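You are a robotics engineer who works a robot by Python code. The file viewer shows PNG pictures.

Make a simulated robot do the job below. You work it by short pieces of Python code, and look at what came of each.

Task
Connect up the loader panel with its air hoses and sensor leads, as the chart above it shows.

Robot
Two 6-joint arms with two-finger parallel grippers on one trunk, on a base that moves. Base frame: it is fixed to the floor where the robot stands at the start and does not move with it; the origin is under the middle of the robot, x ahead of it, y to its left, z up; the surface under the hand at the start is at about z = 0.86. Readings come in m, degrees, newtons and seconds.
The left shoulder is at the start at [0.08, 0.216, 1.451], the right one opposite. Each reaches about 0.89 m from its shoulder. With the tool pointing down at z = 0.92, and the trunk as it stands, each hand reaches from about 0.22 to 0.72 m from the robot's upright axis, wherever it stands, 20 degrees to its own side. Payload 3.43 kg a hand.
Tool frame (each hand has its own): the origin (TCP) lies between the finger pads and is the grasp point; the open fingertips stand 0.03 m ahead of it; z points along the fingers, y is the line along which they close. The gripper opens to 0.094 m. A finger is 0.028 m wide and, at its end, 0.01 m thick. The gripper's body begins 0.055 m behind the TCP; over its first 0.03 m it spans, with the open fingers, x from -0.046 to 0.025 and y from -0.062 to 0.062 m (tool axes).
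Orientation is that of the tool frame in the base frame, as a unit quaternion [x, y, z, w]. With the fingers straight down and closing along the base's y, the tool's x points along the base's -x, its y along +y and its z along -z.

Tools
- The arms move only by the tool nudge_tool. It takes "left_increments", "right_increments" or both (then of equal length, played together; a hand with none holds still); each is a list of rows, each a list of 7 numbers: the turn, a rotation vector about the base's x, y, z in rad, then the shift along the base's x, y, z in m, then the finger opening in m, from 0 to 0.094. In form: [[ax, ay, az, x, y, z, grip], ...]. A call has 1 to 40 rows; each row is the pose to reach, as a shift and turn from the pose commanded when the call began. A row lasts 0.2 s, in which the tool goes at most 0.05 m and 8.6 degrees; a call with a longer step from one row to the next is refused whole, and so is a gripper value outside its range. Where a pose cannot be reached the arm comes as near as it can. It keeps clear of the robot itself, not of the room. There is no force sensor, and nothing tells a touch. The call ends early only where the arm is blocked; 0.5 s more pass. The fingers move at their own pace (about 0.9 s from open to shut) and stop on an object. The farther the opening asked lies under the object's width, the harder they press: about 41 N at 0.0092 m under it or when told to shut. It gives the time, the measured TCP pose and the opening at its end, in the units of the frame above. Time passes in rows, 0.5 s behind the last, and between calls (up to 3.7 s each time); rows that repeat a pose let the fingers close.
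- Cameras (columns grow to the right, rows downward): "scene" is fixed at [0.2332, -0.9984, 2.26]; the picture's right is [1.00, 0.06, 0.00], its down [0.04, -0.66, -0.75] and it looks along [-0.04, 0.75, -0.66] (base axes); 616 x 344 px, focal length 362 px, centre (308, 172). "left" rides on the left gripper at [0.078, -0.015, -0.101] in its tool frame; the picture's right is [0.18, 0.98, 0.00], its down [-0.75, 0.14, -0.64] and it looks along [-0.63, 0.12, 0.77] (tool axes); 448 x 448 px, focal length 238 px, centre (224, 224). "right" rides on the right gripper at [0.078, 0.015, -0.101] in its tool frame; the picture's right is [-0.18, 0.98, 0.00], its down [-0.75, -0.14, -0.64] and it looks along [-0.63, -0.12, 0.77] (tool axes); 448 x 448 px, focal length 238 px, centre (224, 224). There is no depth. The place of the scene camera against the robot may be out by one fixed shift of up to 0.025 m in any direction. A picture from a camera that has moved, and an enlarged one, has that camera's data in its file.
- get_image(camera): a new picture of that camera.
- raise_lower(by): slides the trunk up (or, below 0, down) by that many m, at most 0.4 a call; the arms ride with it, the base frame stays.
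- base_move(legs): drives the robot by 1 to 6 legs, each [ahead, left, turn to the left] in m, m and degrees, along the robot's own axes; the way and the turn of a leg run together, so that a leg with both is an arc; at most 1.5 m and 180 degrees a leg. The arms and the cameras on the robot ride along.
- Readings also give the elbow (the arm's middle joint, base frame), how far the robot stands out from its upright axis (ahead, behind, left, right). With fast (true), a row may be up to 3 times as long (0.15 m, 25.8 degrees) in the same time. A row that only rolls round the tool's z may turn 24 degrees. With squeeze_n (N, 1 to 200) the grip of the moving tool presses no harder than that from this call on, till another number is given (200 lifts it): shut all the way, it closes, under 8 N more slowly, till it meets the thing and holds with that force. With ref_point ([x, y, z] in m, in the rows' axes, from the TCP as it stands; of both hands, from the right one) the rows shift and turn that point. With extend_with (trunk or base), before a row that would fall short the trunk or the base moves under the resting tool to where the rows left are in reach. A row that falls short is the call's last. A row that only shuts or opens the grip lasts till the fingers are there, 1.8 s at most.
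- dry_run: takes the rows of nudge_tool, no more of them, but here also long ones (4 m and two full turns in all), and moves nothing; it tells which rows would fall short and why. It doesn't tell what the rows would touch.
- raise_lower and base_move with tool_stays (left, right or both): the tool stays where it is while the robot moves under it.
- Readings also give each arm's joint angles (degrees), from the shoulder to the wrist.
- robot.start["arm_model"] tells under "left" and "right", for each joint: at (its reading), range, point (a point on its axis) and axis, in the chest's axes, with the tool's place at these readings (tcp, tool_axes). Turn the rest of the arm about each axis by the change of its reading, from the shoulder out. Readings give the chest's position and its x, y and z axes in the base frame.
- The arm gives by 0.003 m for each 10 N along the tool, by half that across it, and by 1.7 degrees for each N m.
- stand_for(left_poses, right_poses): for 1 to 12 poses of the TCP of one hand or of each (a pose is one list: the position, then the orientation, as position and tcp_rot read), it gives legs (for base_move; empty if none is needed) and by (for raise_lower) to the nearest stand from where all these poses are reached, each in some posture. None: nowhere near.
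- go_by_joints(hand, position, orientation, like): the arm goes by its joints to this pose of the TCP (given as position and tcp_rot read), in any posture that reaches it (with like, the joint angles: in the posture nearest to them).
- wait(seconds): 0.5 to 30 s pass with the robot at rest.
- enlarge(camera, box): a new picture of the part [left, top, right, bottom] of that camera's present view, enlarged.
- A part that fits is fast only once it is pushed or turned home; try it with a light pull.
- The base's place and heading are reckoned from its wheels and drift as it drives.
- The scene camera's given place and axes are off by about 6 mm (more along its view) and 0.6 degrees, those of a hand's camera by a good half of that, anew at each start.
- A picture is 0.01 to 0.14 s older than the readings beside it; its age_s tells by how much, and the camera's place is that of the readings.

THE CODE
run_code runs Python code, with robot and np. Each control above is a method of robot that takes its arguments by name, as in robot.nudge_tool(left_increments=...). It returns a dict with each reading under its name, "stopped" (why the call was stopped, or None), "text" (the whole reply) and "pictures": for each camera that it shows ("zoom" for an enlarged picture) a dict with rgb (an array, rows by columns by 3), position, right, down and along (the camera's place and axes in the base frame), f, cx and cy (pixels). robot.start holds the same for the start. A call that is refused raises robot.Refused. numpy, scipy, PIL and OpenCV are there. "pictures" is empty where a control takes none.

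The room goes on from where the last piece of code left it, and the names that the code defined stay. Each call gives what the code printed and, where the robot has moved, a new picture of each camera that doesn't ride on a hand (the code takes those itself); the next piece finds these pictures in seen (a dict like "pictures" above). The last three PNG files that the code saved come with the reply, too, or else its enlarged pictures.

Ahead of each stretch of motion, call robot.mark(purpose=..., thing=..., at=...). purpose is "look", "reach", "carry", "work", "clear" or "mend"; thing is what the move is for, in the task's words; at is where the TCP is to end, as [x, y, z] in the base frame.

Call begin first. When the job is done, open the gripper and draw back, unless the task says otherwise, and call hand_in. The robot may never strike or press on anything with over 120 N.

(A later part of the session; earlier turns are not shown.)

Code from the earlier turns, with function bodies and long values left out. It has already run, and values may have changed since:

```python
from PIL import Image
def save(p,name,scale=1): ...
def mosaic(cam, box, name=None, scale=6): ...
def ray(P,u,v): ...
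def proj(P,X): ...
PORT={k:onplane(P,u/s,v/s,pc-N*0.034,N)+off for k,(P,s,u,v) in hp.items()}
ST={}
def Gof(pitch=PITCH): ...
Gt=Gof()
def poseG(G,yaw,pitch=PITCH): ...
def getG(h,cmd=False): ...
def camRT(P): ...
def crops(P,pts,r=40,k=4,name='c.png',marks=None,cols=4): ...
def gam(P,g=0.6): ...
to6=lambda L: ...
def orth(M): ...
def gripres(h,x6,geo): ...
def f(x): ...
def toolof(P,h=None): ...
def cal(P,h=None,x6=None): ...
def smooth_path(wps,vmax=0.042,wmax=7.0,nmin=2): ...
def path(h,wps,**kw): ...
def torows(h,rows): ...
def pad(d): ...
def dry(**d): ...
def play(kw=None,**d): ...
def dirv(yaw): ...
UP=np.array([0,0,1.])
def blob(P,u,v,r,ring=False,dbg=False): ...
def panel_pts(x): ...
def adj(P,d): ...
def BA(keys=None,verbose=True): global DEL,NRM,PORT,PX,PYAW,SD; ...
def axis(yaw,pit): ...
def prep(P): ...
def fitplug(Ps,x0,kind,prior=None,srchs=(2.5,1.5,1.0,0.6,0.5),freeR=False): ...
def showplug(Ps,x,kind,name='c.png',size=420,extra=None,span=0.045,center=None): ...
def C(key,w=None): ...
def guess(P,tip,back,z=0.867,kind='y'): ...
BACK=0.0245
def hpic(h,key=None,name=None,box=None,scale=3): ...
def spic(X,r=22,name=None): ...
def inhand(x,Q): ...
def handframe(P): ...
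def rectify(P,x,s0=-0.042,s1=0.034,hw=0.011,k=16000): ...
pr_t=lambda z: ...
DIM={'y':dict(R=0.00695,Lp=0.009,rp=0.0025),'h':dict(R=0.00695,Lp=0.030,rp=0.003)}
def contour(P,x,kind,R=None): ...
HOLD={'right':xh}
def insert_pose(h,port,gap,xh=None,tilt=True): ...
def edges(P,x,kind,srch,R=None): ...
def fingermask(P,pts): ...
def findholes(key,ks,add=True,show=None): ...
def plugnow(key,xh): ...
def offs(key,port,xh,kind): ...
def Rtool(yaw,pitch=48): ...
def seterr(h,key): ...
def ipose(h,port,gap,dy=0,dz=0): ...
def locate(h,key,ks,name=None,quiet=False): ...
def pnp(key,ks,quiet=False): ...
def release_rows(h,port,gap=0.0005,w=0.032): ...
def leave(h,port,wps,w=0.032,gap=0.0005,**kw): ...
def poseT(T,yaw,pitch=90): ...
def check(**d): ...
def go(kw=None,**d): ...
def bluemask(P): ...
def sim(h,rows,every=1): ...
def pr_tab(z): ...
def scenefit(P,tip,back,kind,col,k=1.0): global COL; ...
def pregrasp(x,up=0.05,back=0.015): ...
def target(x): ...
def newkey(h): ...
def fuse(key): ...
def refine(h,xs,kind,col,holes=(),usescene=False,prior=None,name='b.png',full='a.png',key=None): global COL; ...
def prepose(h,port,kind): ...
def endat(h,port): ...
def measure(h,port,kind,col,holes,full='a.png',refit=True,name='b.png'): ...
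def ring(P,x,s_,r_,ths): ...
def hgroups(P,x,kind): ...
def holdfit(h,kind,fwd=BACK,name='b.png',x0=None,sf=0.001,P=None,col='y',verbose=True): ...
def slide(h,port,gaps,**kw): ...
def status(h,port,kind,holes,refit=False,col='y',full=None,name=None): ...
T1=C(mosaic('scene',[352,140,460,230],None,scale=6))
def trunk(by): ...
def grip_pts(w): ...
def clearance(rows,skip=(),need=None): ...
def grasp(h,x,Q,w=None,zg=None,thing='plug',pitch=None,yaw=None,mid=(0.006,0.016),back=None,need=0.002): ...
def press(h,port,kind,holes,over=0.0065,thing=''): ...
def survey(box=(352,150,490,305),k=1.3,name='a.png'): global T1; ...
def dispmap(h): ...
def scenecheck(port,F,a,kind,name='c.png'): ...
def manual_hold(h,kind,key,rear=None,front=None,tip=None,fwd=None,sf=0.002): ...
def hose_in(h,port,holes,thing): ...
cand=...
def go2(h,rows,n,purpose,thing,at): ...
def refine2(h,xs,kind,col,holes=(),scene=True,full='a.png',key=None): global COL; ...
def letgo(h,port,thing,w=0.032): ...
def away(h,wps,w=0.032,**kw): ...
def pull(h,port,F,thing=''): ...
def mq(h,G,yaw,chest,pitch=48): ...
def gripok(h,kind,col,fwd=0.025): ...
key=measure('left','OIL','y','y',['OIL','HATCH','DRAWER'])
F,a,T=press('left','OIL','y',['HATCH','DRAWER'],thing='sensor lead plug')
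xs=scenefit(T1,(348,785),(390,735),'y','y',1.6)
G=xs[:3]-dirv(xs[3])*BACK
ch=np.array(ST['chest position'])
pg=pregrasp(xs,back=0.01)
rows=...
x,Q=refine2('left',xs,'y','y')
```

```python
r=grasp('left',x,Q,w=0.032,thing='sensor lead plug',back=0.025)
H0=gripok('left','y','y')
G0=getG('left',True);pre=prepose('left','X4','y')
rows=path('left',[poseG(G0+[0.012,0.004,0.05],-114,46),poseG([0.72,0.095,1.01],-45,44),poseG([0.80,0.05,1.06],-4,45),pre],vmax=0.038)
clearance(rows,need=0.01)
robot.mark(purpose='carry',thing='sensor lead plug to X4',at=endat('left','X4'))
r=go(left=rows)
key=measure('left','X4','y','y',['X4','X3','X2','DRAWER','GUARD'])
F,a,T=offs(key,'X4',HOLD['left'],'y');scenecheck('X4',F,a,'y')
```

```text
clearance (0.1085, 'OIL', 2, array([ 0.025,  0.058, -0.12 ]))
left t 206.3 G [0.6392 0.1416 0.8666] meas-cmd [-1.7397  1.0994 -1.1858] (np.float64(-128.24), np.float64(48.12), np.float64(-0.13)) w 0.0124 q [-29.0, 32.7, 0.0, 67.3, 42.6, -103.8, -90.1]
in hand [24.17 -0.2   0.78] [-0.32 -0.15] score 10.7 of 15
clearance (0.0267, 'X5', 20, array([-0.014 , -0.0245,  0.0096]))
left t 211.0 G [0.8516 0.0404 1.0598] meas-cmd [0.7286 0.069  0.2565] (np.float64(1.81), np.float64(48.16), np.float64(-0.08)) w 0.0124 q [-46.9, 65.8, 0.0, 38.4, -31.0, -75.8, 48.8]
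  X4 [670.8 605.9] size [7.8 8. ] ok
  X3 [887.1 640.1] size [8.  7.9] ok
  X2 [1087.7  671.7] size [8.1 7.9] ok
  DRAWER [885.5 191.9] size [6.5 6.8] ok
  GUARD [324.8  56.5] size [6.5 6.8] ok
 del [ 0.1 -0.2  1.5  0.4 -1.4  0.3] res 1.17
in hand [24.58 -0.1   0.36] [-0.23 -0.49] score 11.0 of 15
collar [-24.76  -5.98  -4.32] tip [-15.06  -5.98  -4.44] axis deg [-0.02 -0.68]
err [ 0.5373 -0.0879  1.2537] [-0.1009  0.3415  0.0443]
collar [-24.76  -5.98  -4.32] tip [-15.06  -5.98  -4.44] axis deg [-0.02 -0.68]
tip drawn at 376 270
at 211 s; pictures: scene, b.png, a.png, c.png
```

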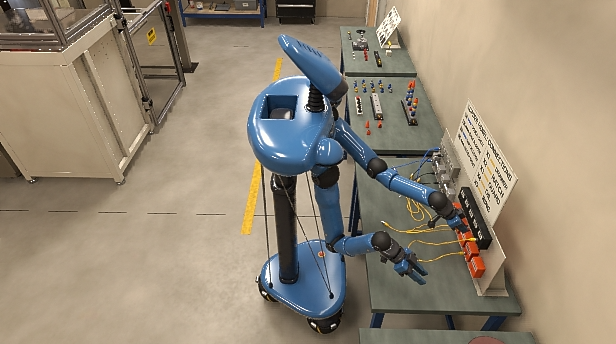

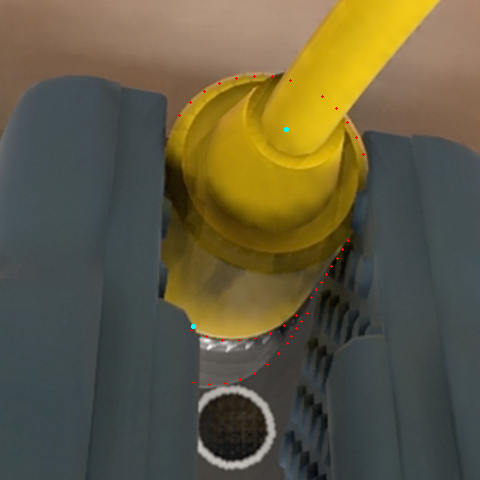

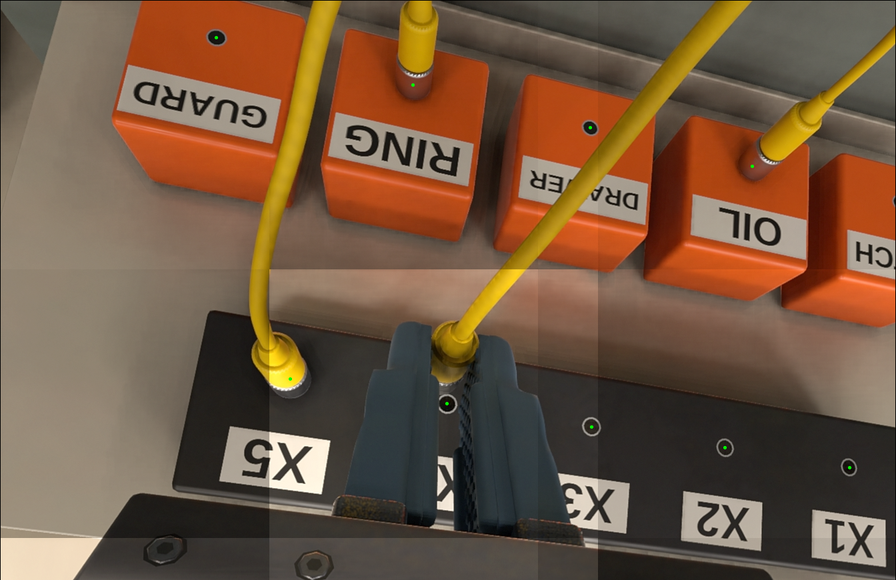

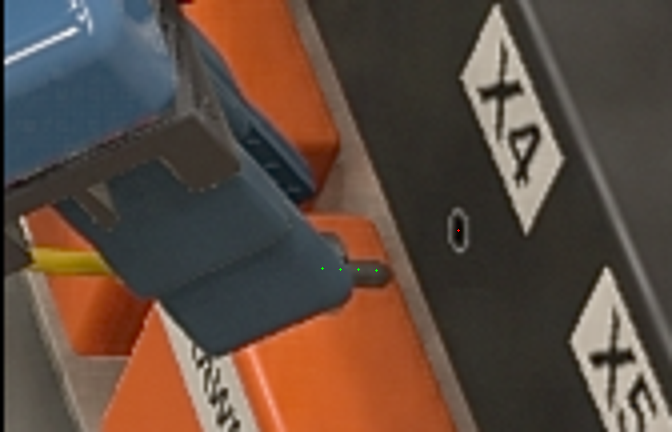

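```python
manual_hold('left','y',key,rear=(267.5,173),front=386,tip=(389,273),fwd=0.0255,sf=0.003);F,a,T=offs(key,'X4',HOLD['left'],'y')
check(left=[(*ipose('left','X4',g),0.0) for g in(0.01,-0.007)])
F,a,T=press('left','X4','y',['X3','X2','DRAWER','GUARD'],thing='sensor lead plug');scenecheck('X4',F,a,'y')
if (F-PORT['X4'])@NRM>-0.0015: pull('left','X4',F,'sensor lead plug');survey((352,160,472,280),1.6)
```

```text
in hand [27.35  0.22 -0.36] [-0.37  0.66] res [ 0.6  0.7 -0.9  0.1 -0.6  0.1 -0.9 -0.  -1.3]
collar [-21.99  -5.65  -5.04] tip [-12.29  -5.68  -4.97] axis deg [-0.17  0.47]
left t 212.8 G [0.8742 0.0465 1.0645] meas-cmd [-4.9169 -0.3935 -0.3114] (np.float64(2.0), np.float64(49.4), np.float64(0.12)) w 0.0123 q [-44.9, 73.1, 0.0, 24.1, -30.5, -69.7, 50.3]
collar [ 0.76  0.6  -0.62] tip [10.46  0.57 -0.72] axis deg [-0.16 -0.56]
err [-5.2122  0.3117  0.894 ] [-0.0366  0.8991  0.0715]
 give mm [-5.7  0.4 -0.4]
tip drawn at 514 231
left t 213.7 G [0.8738 0.0484 1.0647] meas-cmd [ 3.4213  1.8307 -0.1292] (np.float64(1.77), np.float64(48.27), np.float64(-0.18)) w 0.0123 q [-45.2, 69.3, 0.0, 32.0, -30.5, -72.3, 48.7]
PULL moved mm -0.34
at 214 s; pictures: scene, c.png, a.png
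```

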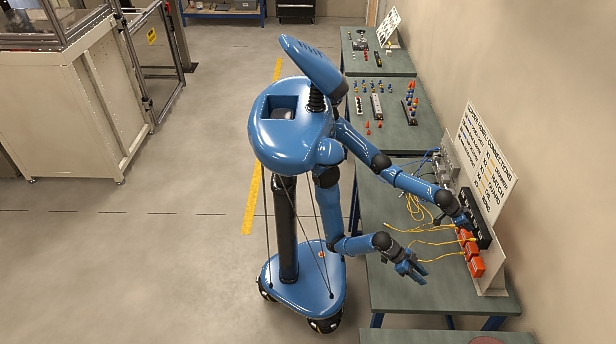

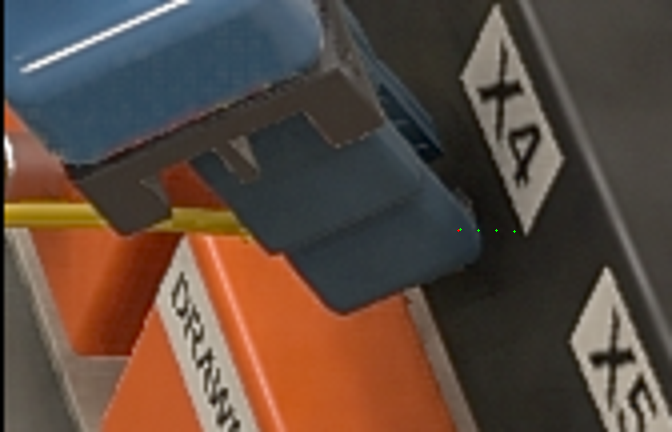

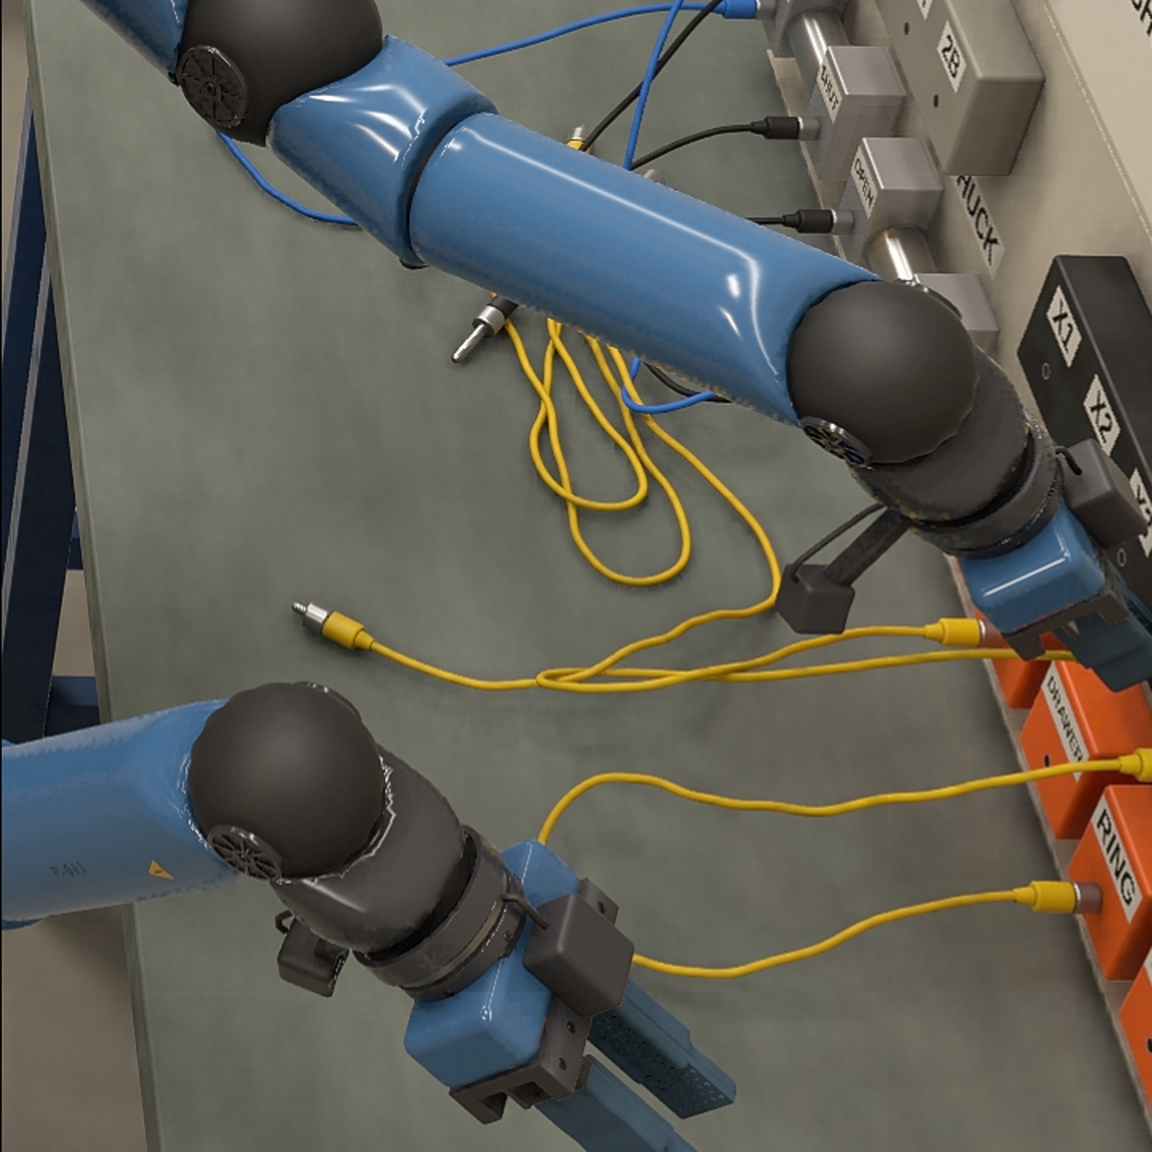

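```python
cand['Y2b']=scenefit(T1,(293,607),(360,638),'y','y',1.6)
for nm,h,pits in [('H1b','left',(48,58,65)),('Y2b','right',(48,58,65))]:
    xx=cand[nm];G=xx[:3]-dirv(xx[3])*BACK
    for p_ in pits: print(nm,p_,[(mq(h,G,xx[3],np.r_[ch[:2],z],p_),mq(h,G+UP*0.05,xx[3],np.r_[ch[:2],z],p_)) for z in(1.40,1.44,1.48)])
print([mq('left',PORT['2B']-NRM*0.02,PYAW,np.r_[ch[:2],z],65) for z in(1.40,1.44,1.48)])
print([mq('right',PORT['HATCH']-NRM*0.017,PYAW,np.r_[ch[:2],z],48) for z in(1.40,1.44,1.48)])
Image.new('RGB',(8,8)).save('z.png')
```

```text
scene fit [  0.5649   0.2228   0.8675 149.7203   0.    ] [  0.5634   0.2214   0.8675 152.8761  -0.8086   0.007 ]
H1b 48 [((47, -112), -25), ((30, -101), (50, -114)), (-11, (36, -105))]
H1b 58 [((62, -112), -23), ((52, -104), (64, -113)), ((38, -95), (55, -106))]
H1b 65 [((70, -111), -18), ((61, -104), (71, -112)), ((50, -95), (64, -105))]
Y2b 48 [(-48, -79), (-18, -54), ((55, -111), -26)]
Y2b 58 [(-34, -64), (-7, -40), ((69, -109), -14)]
Y2b 65 [(-22, -52), ((85, -114), -29), ((77, -107), -3)]
[(86, -98), (83, -93), (79, -87)]
[(76, -60), (69, -53), (60, -46)]
at 214 s; pictures: z.png
```

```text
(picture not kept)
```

```python
play(left=letgo('left','X4','sensor lead plug'))
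rows=away('left',[poseG([0.78,0.14,1.11],-12,46)])
r=go(left=rows)
xs=cand['H1b']
robot.mark(purpose='reach',thing='black air hose plug (other end)',at=target(xs))
trunk(0.18)
def poseS(G,yaw,pitch):
    R=Rtool(yaw,pitch);return np.array(G,float)-R@Gof(pitch),R
G=xs[:3]-dirv(xs[3])*0.028
pg=poseS(G+UP*0.06,-122,65)
rows=path('left',[(*poseG([0.72,0.32,1.13],-60,50),0.03),(*poseS(G+[0,-0.02,0.13],-112,62),0.03),(*pg,0.03)])
sim('left',rows,3);clearance(rows,need=0.02)
r=go(left=rows)
x,Q=refine2('left',xs,'h','k')
```

```text
left t 214.6 G [0.8738 0.0476 1.0637] meas-cmd [ 0.4101  0.8882 -1.1711] (np.float64(1.6), np.float64(48.53), np.float64(0.01)) w 0.0323 q [-45.2, 70.3, 0.0, 29.6, -30.7, -71.4, 49.1]
left t 216.3 G [0.7798 0.1405 1.1106] meas-cmd [-0.2142  0.5296  0.5694] (np.float64(-11.8), np.float64(46.12), np.float64(0.18)) w 0.0323 q [-42.7, 43.0, 0.0, 95.1, -20.9, -97.9, 20.1]
left [-0.7142  0.6296  0.4694]
right [0.8943 1.8107 1.4066]
[0.1729, 0.3043, 1.4894]
0 [-41.  40.   0.  99. -18. -98.  16.] 0.0 elbow [0.45 0.35 1.23]
3 [-28.  23.   0. 114.   5. -96.  -6.] 0.0 elbow [0.41 0.44 1.17]
6 [-13.  15.   0. 114.  26. -97. -32.] 0.0 elbow [0.38 0.49 1.15]
9 [  -4.   16.    0.  104.   35. -104.  -59.] 0.0 elbow [0.39 0.51 1.15]
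12 [   1.   20.    0.   92.   34. -112.  -85.] 0.0 elbow [0.41 0.52 1.16]
15 [   2.   23.    0.   75.   25. -110. -112.] 0.0 elbow [0.43 0.53 1.17]
17 [   2.   24.    0.   66.   21. -104. -121.] 0.0 elbow [0.43 0.53 1.17]
clearance (0.0465, '1B', 16, array([ 0.1  ,  0.033, -0.125]))
left t 223.1 G [0.7047 0.4616 0.9283] meas-cmd [-0.8234 -1.6487  1.0742] (np.float64(-122.14), np.float64(65.31), np.float64(-0.2)) w 0.0303 q [1.8, 24.1, 0.0, 66.5, 20.8, -104.2, -121.4]
tcp-cam [-0.6 -0.9  1.8]
L040 hand fit [   0.6876    0.4444    0.8677 -133.0524   -0.6348    0.007 ] moved [-0.8  0.9  0.2]
joint fit [   0.6872    0.4441    0.8675 -133.7142    0.5154    0.0069]
at 223 s; pictures: scene, a.png, b.png
```

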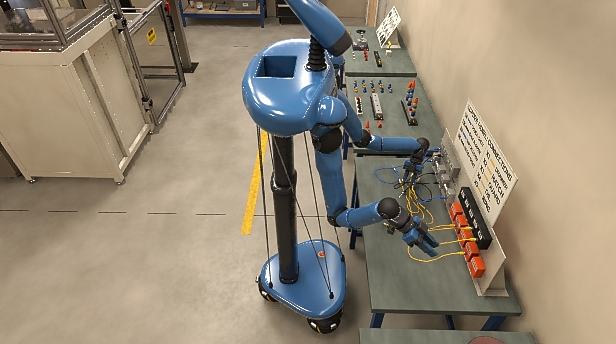

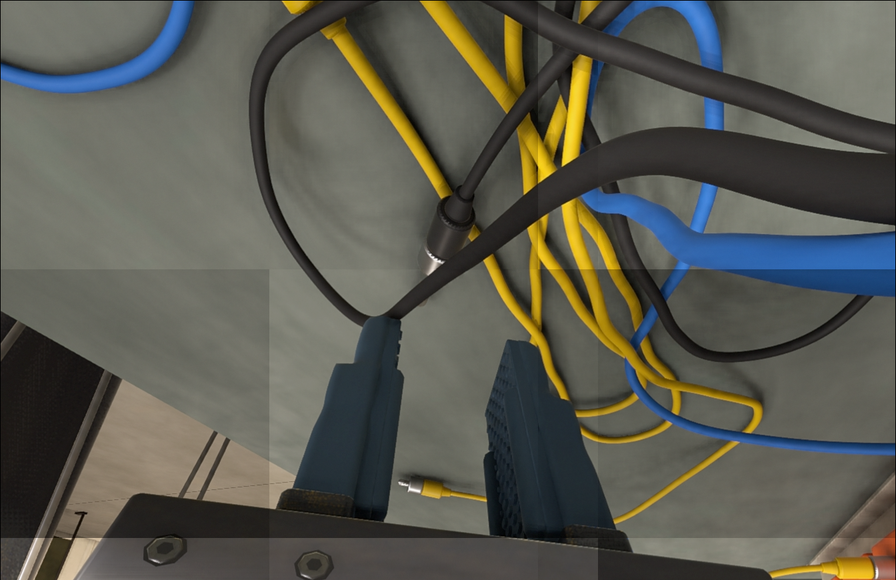

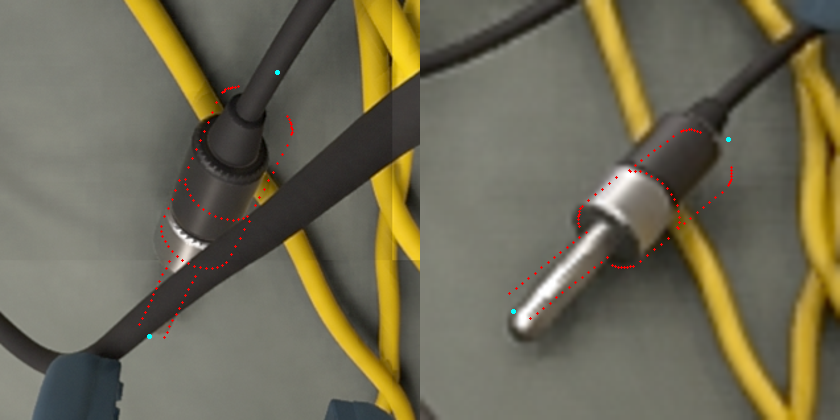

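```python
Q=C('L040');Sx=spic(xs[:3],r=12);COL='k'
x=fitplug([Q,Sx],np.r_[0.6865,0.4432,0.869,-128,-9],'h',prior=lambda z:np.array([(z[2]-0.869)/0.002,(z[4]+8)/5]),srchs=(3,2,1.5,1,0.6));print(x)
showplug([Q,Sx],x,'h','b.png',span=0.04)
T2=C(mosaic('scene',[385,160,450,210],None,scale=6));save(gam(T2,0.7),'a.png',3)
```

```text
[   0.6855    0.4428    0.8679 -128.7762  -11.8397    0.0069]
at 223 s; pictures: b.png, a.png
```

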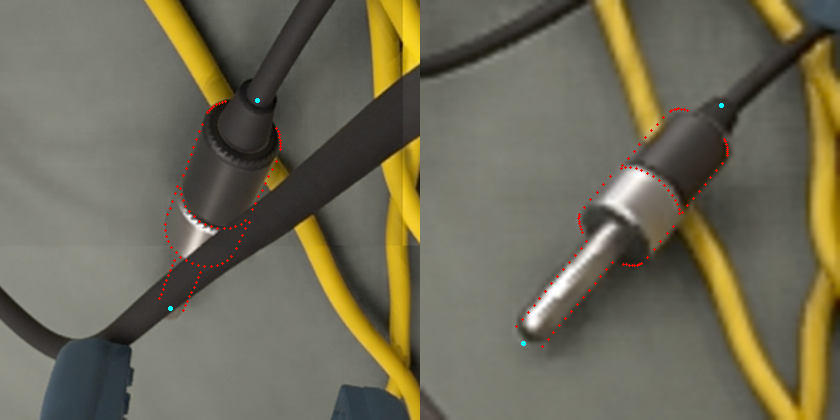

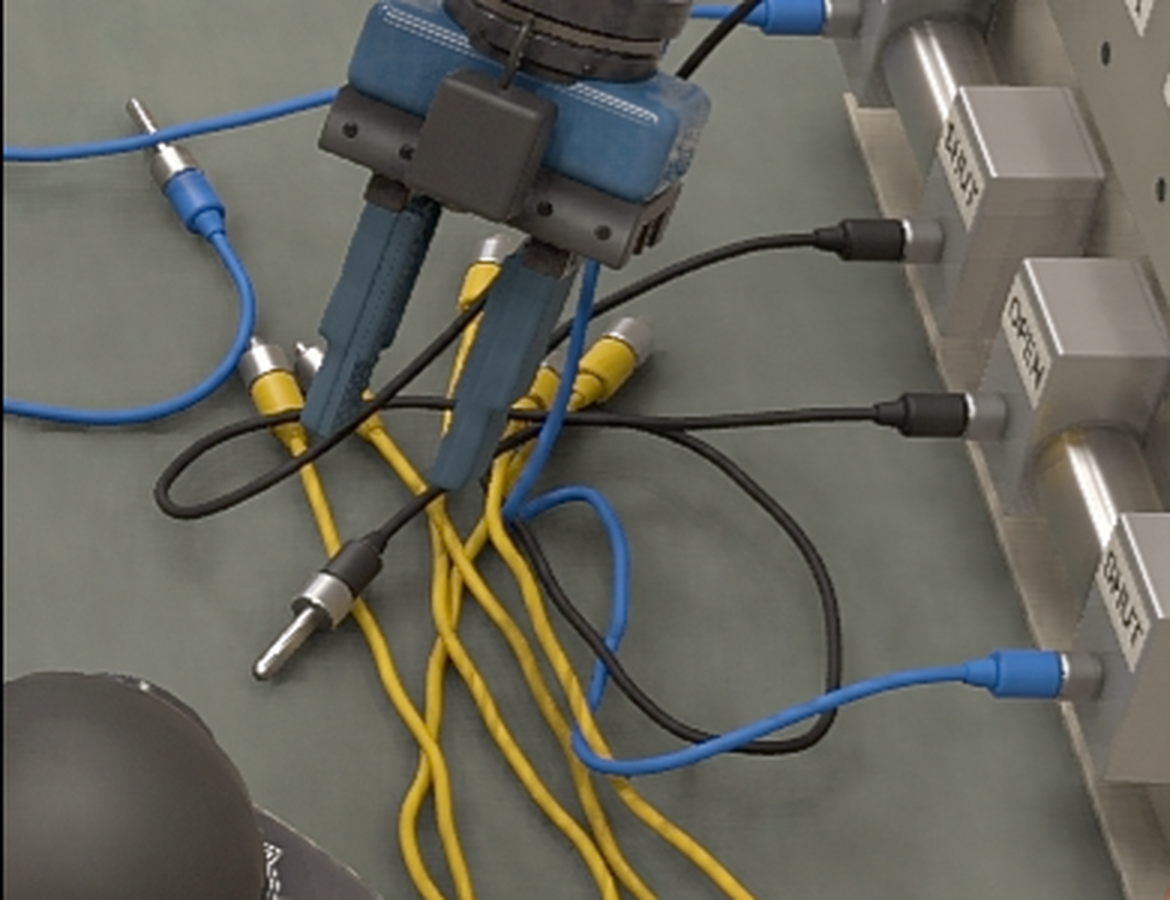

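```python
def curve3d(Q,pts,k1,S,spts,k2,dr=(0.04,0.3)):
    sp=np.array(spts,float)/k2;t=np.r_[0,np.cumsum(np.linalg.norm(np.diff(sp,axis=0),axis=1))];tt=np.linspace(0,t[-1],600)
    dense=np.stack([np.interp(tt,t,sp[:,0]),np.interp(tt,t,sp[:,1])],1);out=[]
    for u,v in pts:
        o,d=ray(Q,u*k1,v*k1);ds=np.arange(dr[0],dr[1],0.0005);X=o+ds[:,None]*d;q=proj(S,X)
        e=np.linalg.norm(q[:,None]-dense[None],axis=2).min(1);out.append((X[e.argmin()],e.min()))
    return out
up_=curve3d(Q,[(600,165),(560,190),(520,222),(450,272),(400,312),(360,322),(310,280)],1.5,T2,[(520,255),(490,290),(440,345),(370,410),(300,465),(240,500),(185,515),(160,490)],3)
Gp=x[:3]-axis(x[3],x[4])*0.026;B_=np.stack([dirv(x[3]),np.cross(UP,dirv(x[3])),UP])
print('Gp',Gp,'hand',B_@(Q['tp'][0]+Q['tp'][1]@Gof(65)-Gp))
for X,e in up_: print(X,(B_@(X-Gp)*1000).round(0),round(e,1))
Image.new('RGB',(8,8)).save('z.png')
```

```text
Gp [0.7014 0.4626 0.8732] hand [-0.0037  0.0029  0.0545]
[0.7514 0.5202 0.9502] [-76.   3.  77.] 6.2
[0.7459 0.5192 0.9513] [-72.  -1.  78.] 0.6
[0.7384 0.5121 0.9465] [-62.  -2.  73.] 0.1
[0.7172 0.493  0.9318] [-34.  -7.  59.] 0.1
[0.6924 0.473  0.9199] [ -2. -14.  47.] 0.1
[0.6683 0.4599 0.9068] [ 23. -24.  34.] 0.1
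[0.647 0.466 0.887] [ 31. -45.  14.] 0.3
at 223 s; pictures: z.png
```

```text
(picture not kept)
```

```python
errG=((Q['tp'][0]+Q['tp'][1]@Gt)-getG('left',True))*0.7
Lv=np.cross(UP,dirv(x[3]));yw=-126
W=[Gp+Lv*0.023+UP*0.052,Gp+Lv*0.023+UP*0.026,Gp+Lv*0.004+UP*0.019,Gp+UP*0.014]
rows=path('left',[(*poseS(w_-errG,yw,65),0.027) for w_ in W],vmax=0.016)
clearance(rows,need=0.02)
r=go(left=rows)
key=newkey('left');hpic('left',key);fuse(key);Q=C(key);save(gam(Q,0.7),'a.png',2/3)
x2=fitplug([Q],x[:5],'h',prior=lambda z:np.array([(z[2]-x[2])/0.0007,(z[4]-x[4])/2]),srchs=(2,1.5,1,0.6));print(x2)
showplug([Q,spic(x[:3],r=12)],x2,'h','b.png',span=0.04)
```

```text
clearance (0.0385, 'HS', 3, array([ 0.1  ,  0.033, -0.085]))
left t 224.7 G [0.7005 0.4612 0.8884] meas-cmd [-0.2089 -0.6954  1.6308] (np.float64(-125.82), np.float64(65.2), np.float64(-0.23)) w 0.0273 q [1.3, 25.7, 0.0, 56.6, 19.6, -97.5, -127.1]
tcp-cam [-0.4  1.2  1.6]
[   0.6839    0.4423    0.8671 -130.3791  -10.0761    0.0069]
at 225 s; pictures: scene, a.png, b.png
```

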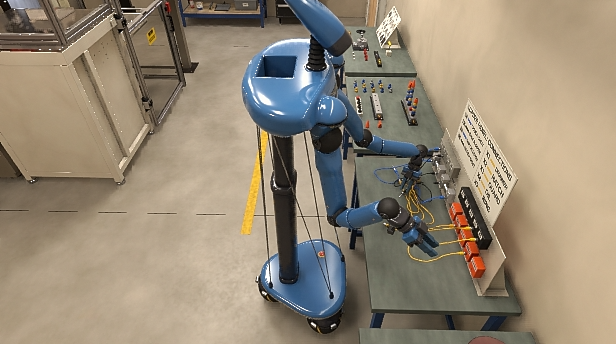

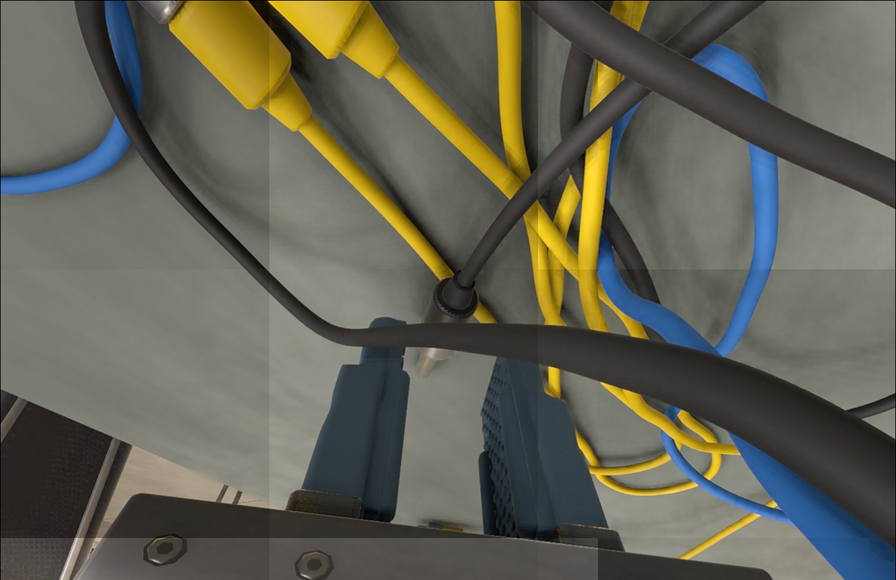

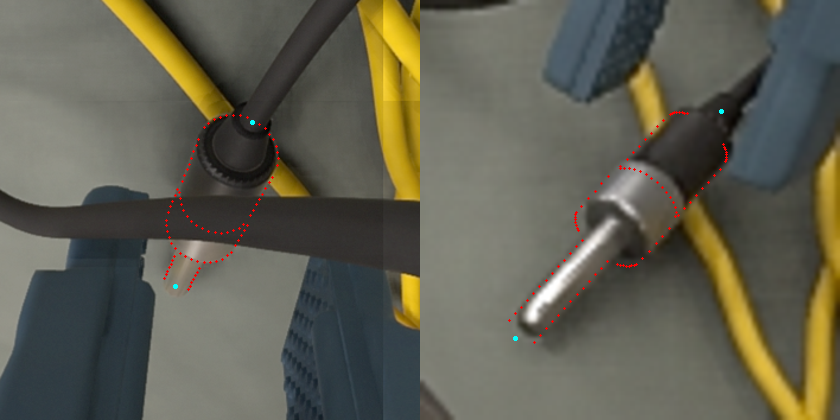

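```python
xa=(x[:5]+x2[:5])/2;Gp=xa[:3]-axis(xa[3],xa[4])*0.026;Gp[2]=0.8732
errG=((Q['tp'][0]+Q['tp'][1]@Gt)-getG('left',True))*0.7
tp=poseS(Gp-errG,-128,65)
rows=path('left',[(*tp,0.027)],vmax=0.012)+[(*tp,0.0)]
r=go(left=rows)
R65=Rtool(0,65);a_t=R65.T@axis(0,xa[4]);Ft=Gof(65)+a_t*0.026;x0=np.r_[Rtool(0)@(Ft-Gt),0,17+xa[4]];print(x0)
P=hpic('left',box=[187,147,261,221],scale=6);Qh=handframe(P);COL='k'
xh=fitplug([Qh],x0,'h',prior=lambda z:np.array([(z[0]-x0[0])/0.001,z[1]/0.0004,z[3]/0.6]),srchs=(1.2,0.8,0.5));print(xh)
showplug([Qh],xh,'h','b.png',size=480,span=0.017,center=np.array([0.005,0,0.002]));HOLD['left']=xh[:5]
```

```text
left t 226.4 G [0.7001 0.4622 0.8733] meas-cmd [0.3652 0.6213 0.9768] (np.float64(-128.06), np.float64(65.16), np.float64(-0.16)) w 0.0121 q [1.2, 27.2, 0.0, 51.5, 18.9, -94.9, -130.4]
[0.024  0.     0.0025 0.     6.0421]
[ 0.0248 -0.0001  0.0015  0.1253  5.6035  0.0069]
at 227 s; pictures: scene, b.png
```

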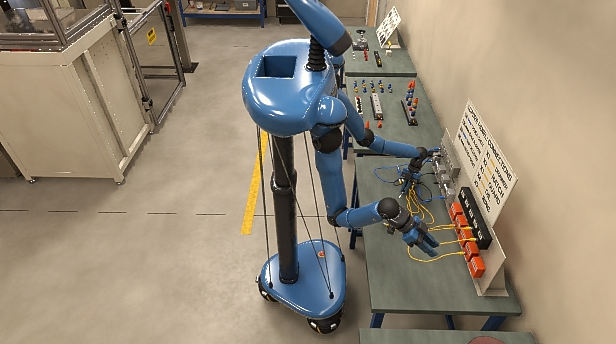

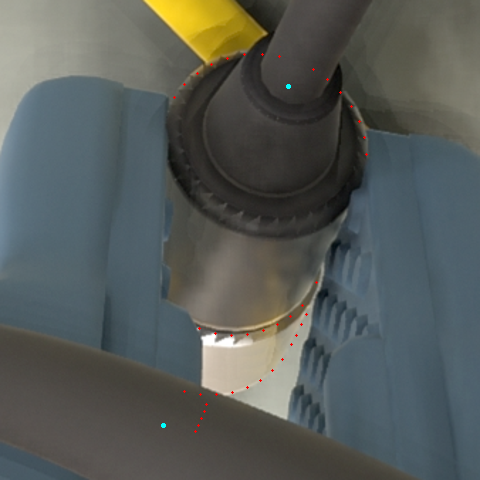

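```python
H0=HOLD['left'].copy();G0=getG('left',True);pre=prepose('left','2B','h')
rows=path('left',[poseG(G0+[-0.004,-0.012,0.04],-126,64),poseG([0.695,0.39,0.965],-108,60),poseG([0.725,0.375,1.02],-55,55),poseG([0.78,0.415,1.058],-5,54),pre],vmax=0.032)
clearance(rows,need=0.01)
robot.mark(purpose='carry',thing='black air hose plug to 2B',at=endat('left','2B'))
r=go(left=rows)
key=measure('left','2B','h','k',['2B','2A','X1','HATCH'])
HOLD['left']=H0;F,a,T=offs(key,'2B',HOLD['left'],'h');scenecheck('2B',F,a,'h')
```

```text
clearance (0.0464, 'HS', 0, array([ 0.1  ,  0.033, -0.085]))
left t 231.4 G [0.8178 0.419  1.0617] meas-cmd [-0.2409 -0.6225  0.349 ] (np.float64(1.74), np.float64(53.75), np.float64(-0.21)) w 0.0 q [-13.6, 17.5, 0.0, 96.9, -9.0, -79.2, 14.2]
  2B [680.9 657.8] size [10.6 18.6] REJECT
  2A [859.  668.5] size [7.  7.1] ok
  HATCH [162.6 134.9] size [6.6 6.8] ok
 del [-1.2 -0.6 -0.6 -0.6 -1.3  1.7] res 0.44
in hand [24.42  0.38  1.54] [-0.05  0.08] score 3.2 of 8
collar [-47.56  -7.02  -3.17] tip [-17.71  -7.02  -6.1 ] axis deg [ 0.   -5.61]
err [-1.1897 -1.5898  1.7779] [-0.1887  0.0891  0.1308]
collar [-47.24  -7.5   -3.26] tip [-17.24  -7.4   -3.31] axis deg [ 0.19 -0.1 ]
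tip drawn at 368 262
at 231 s; pictures: scene, b.png, a.png, c.png
```

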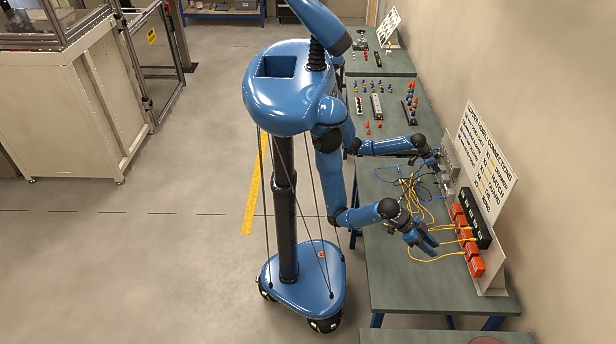

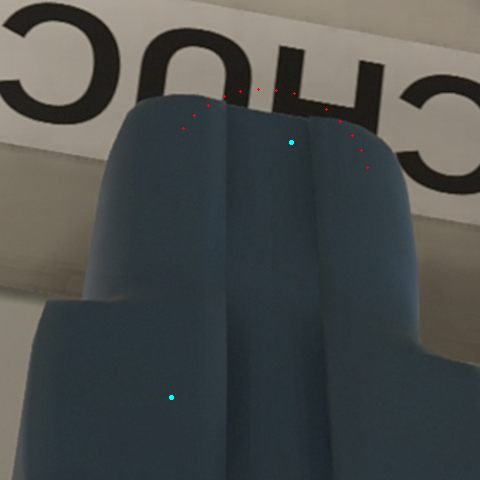

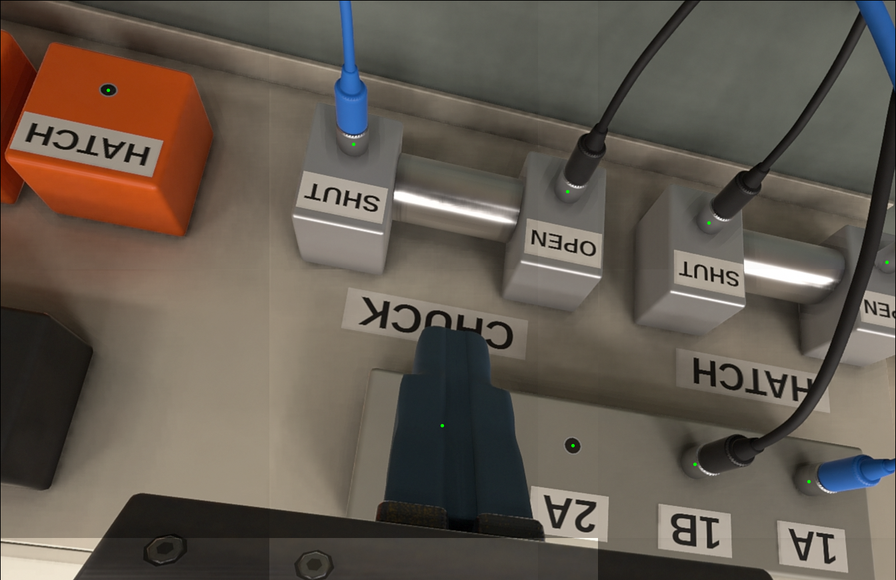

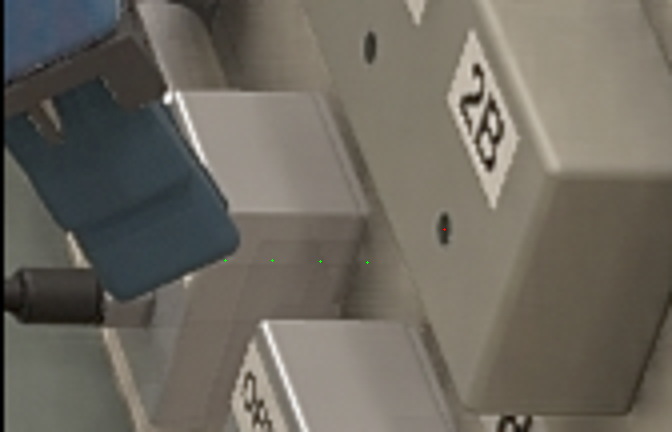

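```python
survey((362,135,472,255),1.8)
T2=C(mosaic('scene',[392,165,452,225],None,scale=6));save(gam(T2,0.7),'b.png',3)
```

```text
at 231 s; pictures: a.png, b.png
```

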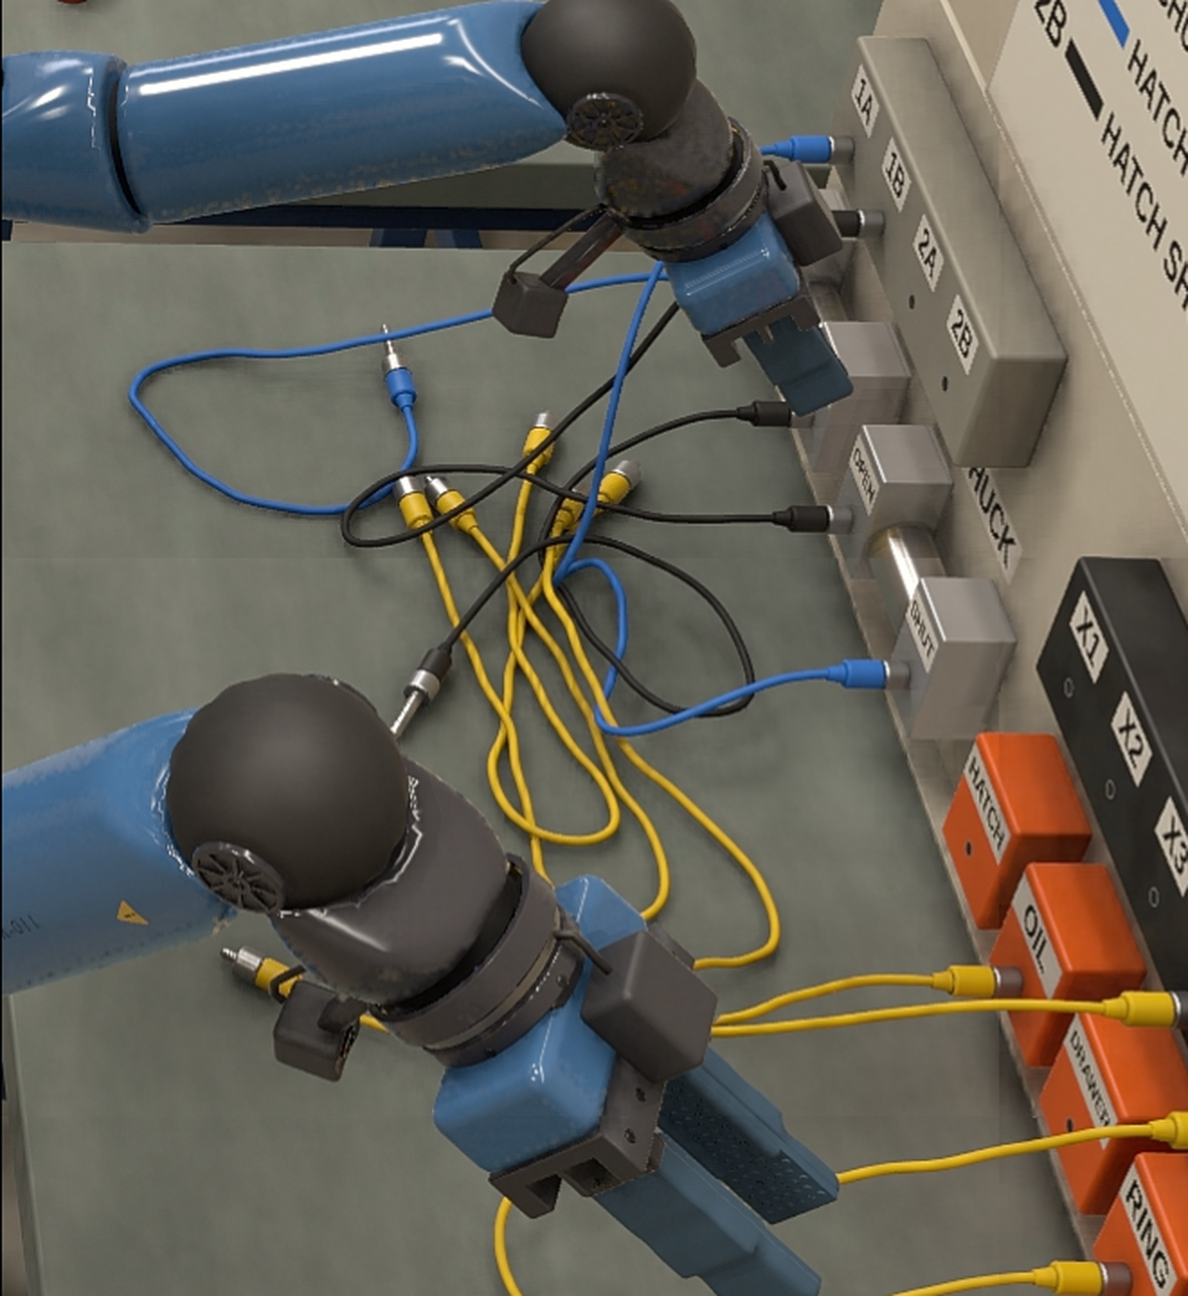

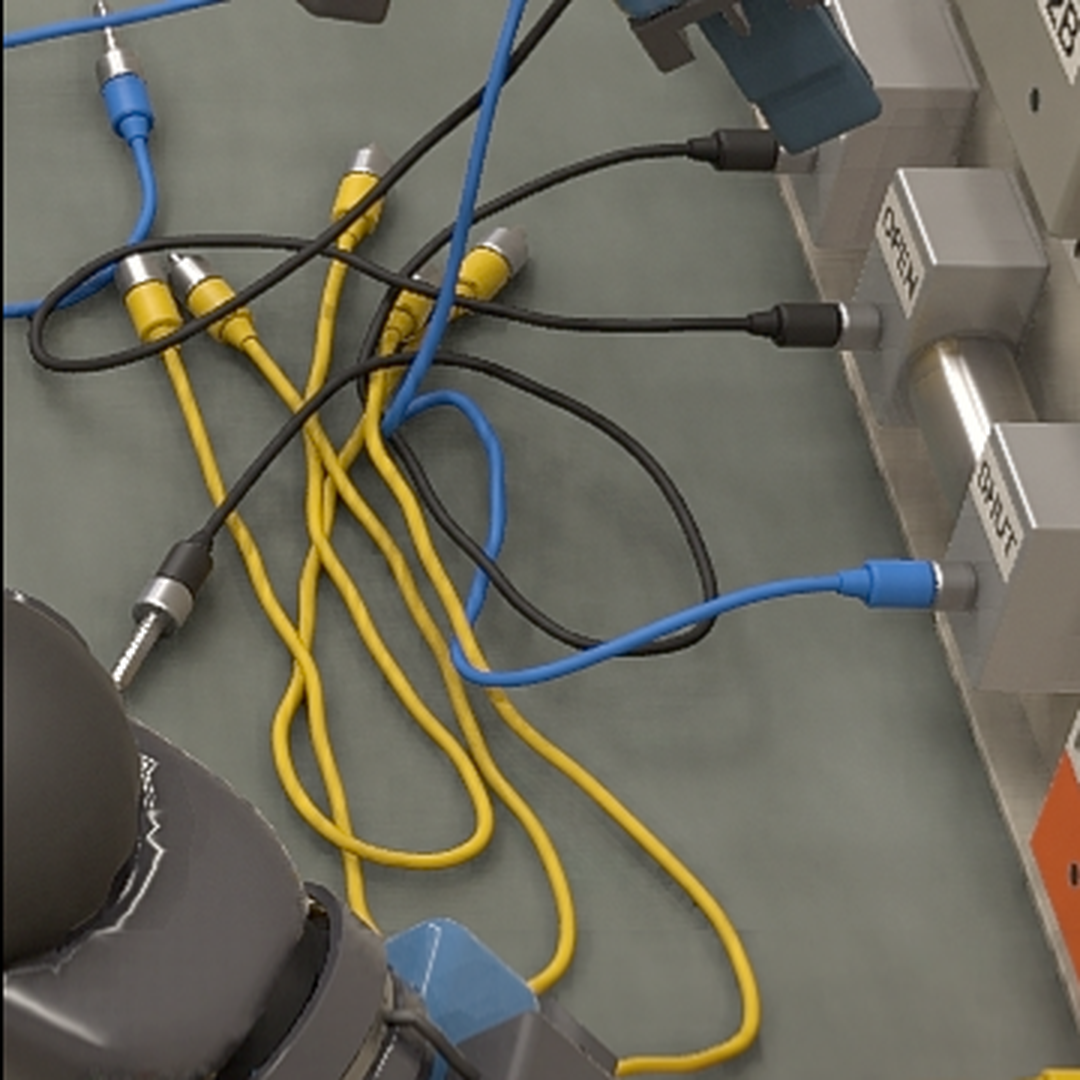

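```python
xs=scenefit(T2,(116,686),(196,552),'h','k',3)
ch=np.array(ST['chest position']);G=xs[:3]-dirv(xs[3])*0.025
print([mq('left',G+UP*u_,yw,ch,p_) for yw in(xs[3],xs[3]+10) for p_ in(48,54) for u_ in(0,0.05)])
showplug([T2],xs,'h','b.png',span=0.04)
```

```text
scene fit [   0.6721    0.4034    0.8675 -118.5375    0.    ] [   0.6717    0.4025    0.8675 -118.3234   -1.063     0.0069]
[(35, -92), (54, -103), (46, -93), (61, -103), (46, -91), (62, -100), (54, -91), (67, -100)]
at 231 s; pictures: b.png
```

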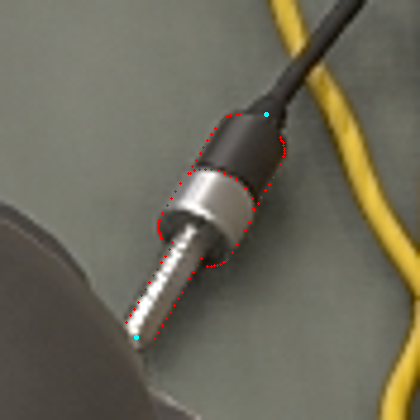

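```python
pg=poseG(G+UP*0.06,-113,50)
rows=path('left',[(*poseG([0.77,0.40,1.09],-20,52),0.028),(*poseG([0.70,0.40,1.02],-85,50),0.028),(*poseG(G+[0,-0.004,0.10],-110,50),0.028),(*pg,0.028)])
clearance(rows,need=0.02);check(left=rows)
robot.mark(purpose='mend',thing='black air hose plug that slipped',at=target(xs))
r=play(left=rows)
x,Q=refine2('left',xs,'h','k')
```

```text
clearance (0.0568, 'up', 0, array([-0.014 ,  0.0165,  0.0295]))
left t 235.7 G [0.6825 0.4244 0.9292] meas-cmd [-1.0592 -0.0694  1.7201] (np.float64(-112.93), np.float64(50.06), np.float64(0.18)) w 0.028 q [3.9, 22.2, 0.0, 64.2, 36.1, -103.9, -113.7]
tcp-cam [ 0.3 -0.1  0.5]
L043 hand fit [   0.6686    0.3986    0.8655 -120.3939   -3.4379    0.0069] moved [-3.  -3.8 -2. ]
joint fit [   0.6697    0.4014    0.8674 -119.8772   -5.4978    0.0069]
at 236 s; pictures: scene, a.png, b.png
```

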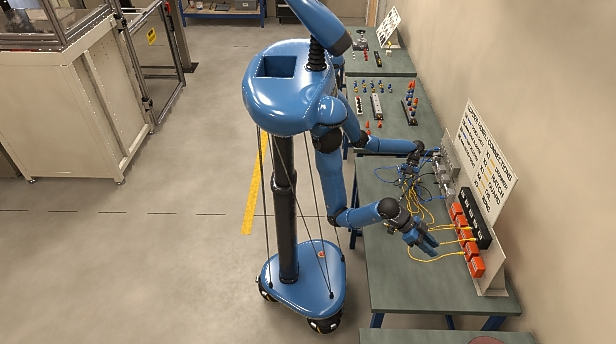

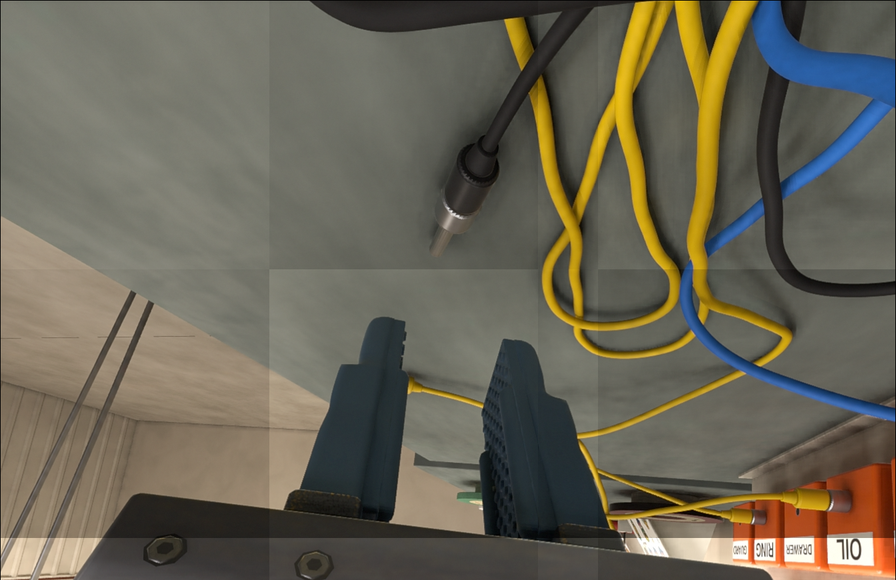

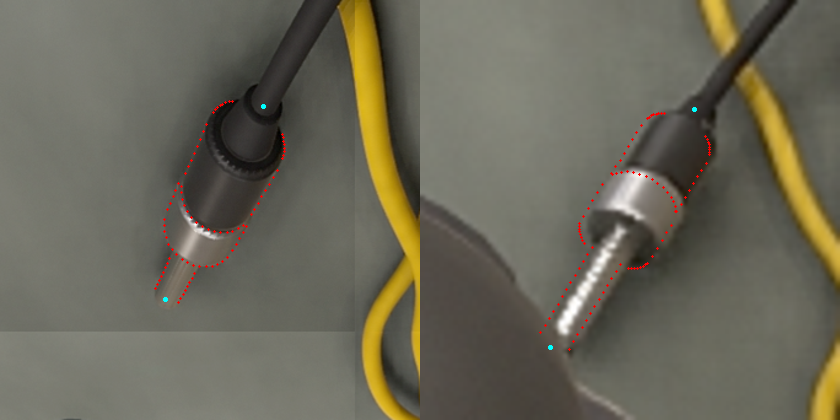

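```python
r=grasp('left',x,Q,w=0.025,thing='black air hose plug',back=0.0245,zg=0.8682,yaw=-117,pitch=52,mid=(0.002,0.02))
HOLD['left'],_=holdfit('left','h',col='k',fwd=0.0245,x0=[0.0245,0,0.001,0,-1.5]);H0=HOLD['left'].copy()
A=hpic('left',None,'a.png',scale=2)
```

```text
clearance (0.0604, 'HS', 1, array([ 0.1  ,  0.033, -0.125]))
left t 237.6 G [0.682  0.4226 0.8661] meas-cmd [-0.7471  0.023  -1.098 ] (np.float64(-117.05), np.float64(52.24), np.float64(0.0)) w 0.0122 q [2.5, 26.8, 0.0, 46.2, 32.3, -93.1, -123.5]
in hand [24.49  0.39  2.37] [0.43 1.92] score 9.9 of 15
at 238 s; pictures: scene, b.png, a.png
```

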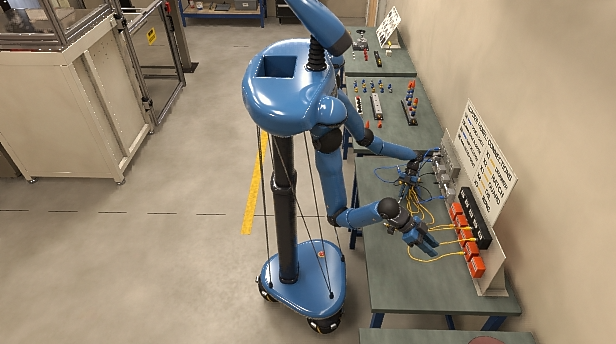

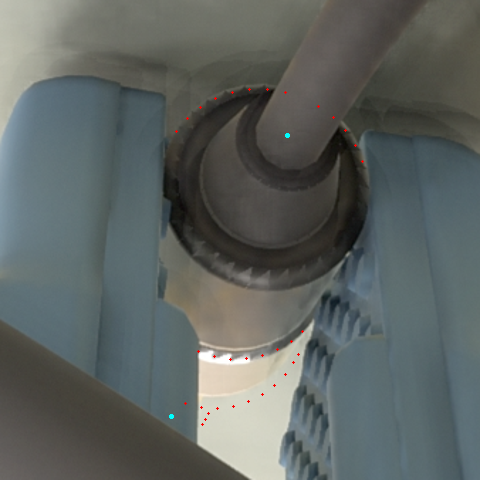

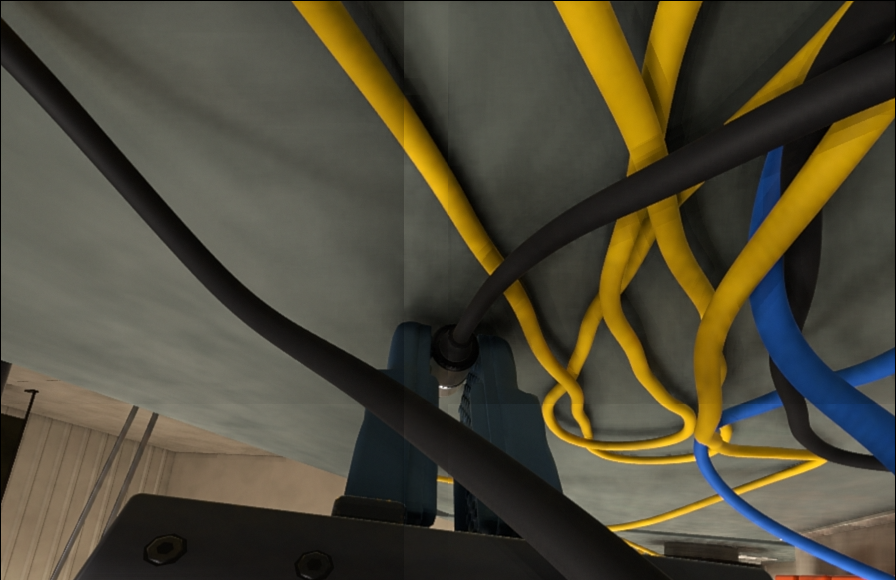

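```python
from PIL import Image
im=robot.get_image(camera='left')['pictures']['left']['rgb']
Image.fromarray(im).resize((896,896),Image.LANCZOS).save('b.png')
im=robot.get_image(camera='scene')['pictures']['scene']['rgb']
Image.fromarray(im).resize((1232,688),Image.LANCZOS).save('a.png')
```

```text
at 238 s; pictures: b.png, a.png
```

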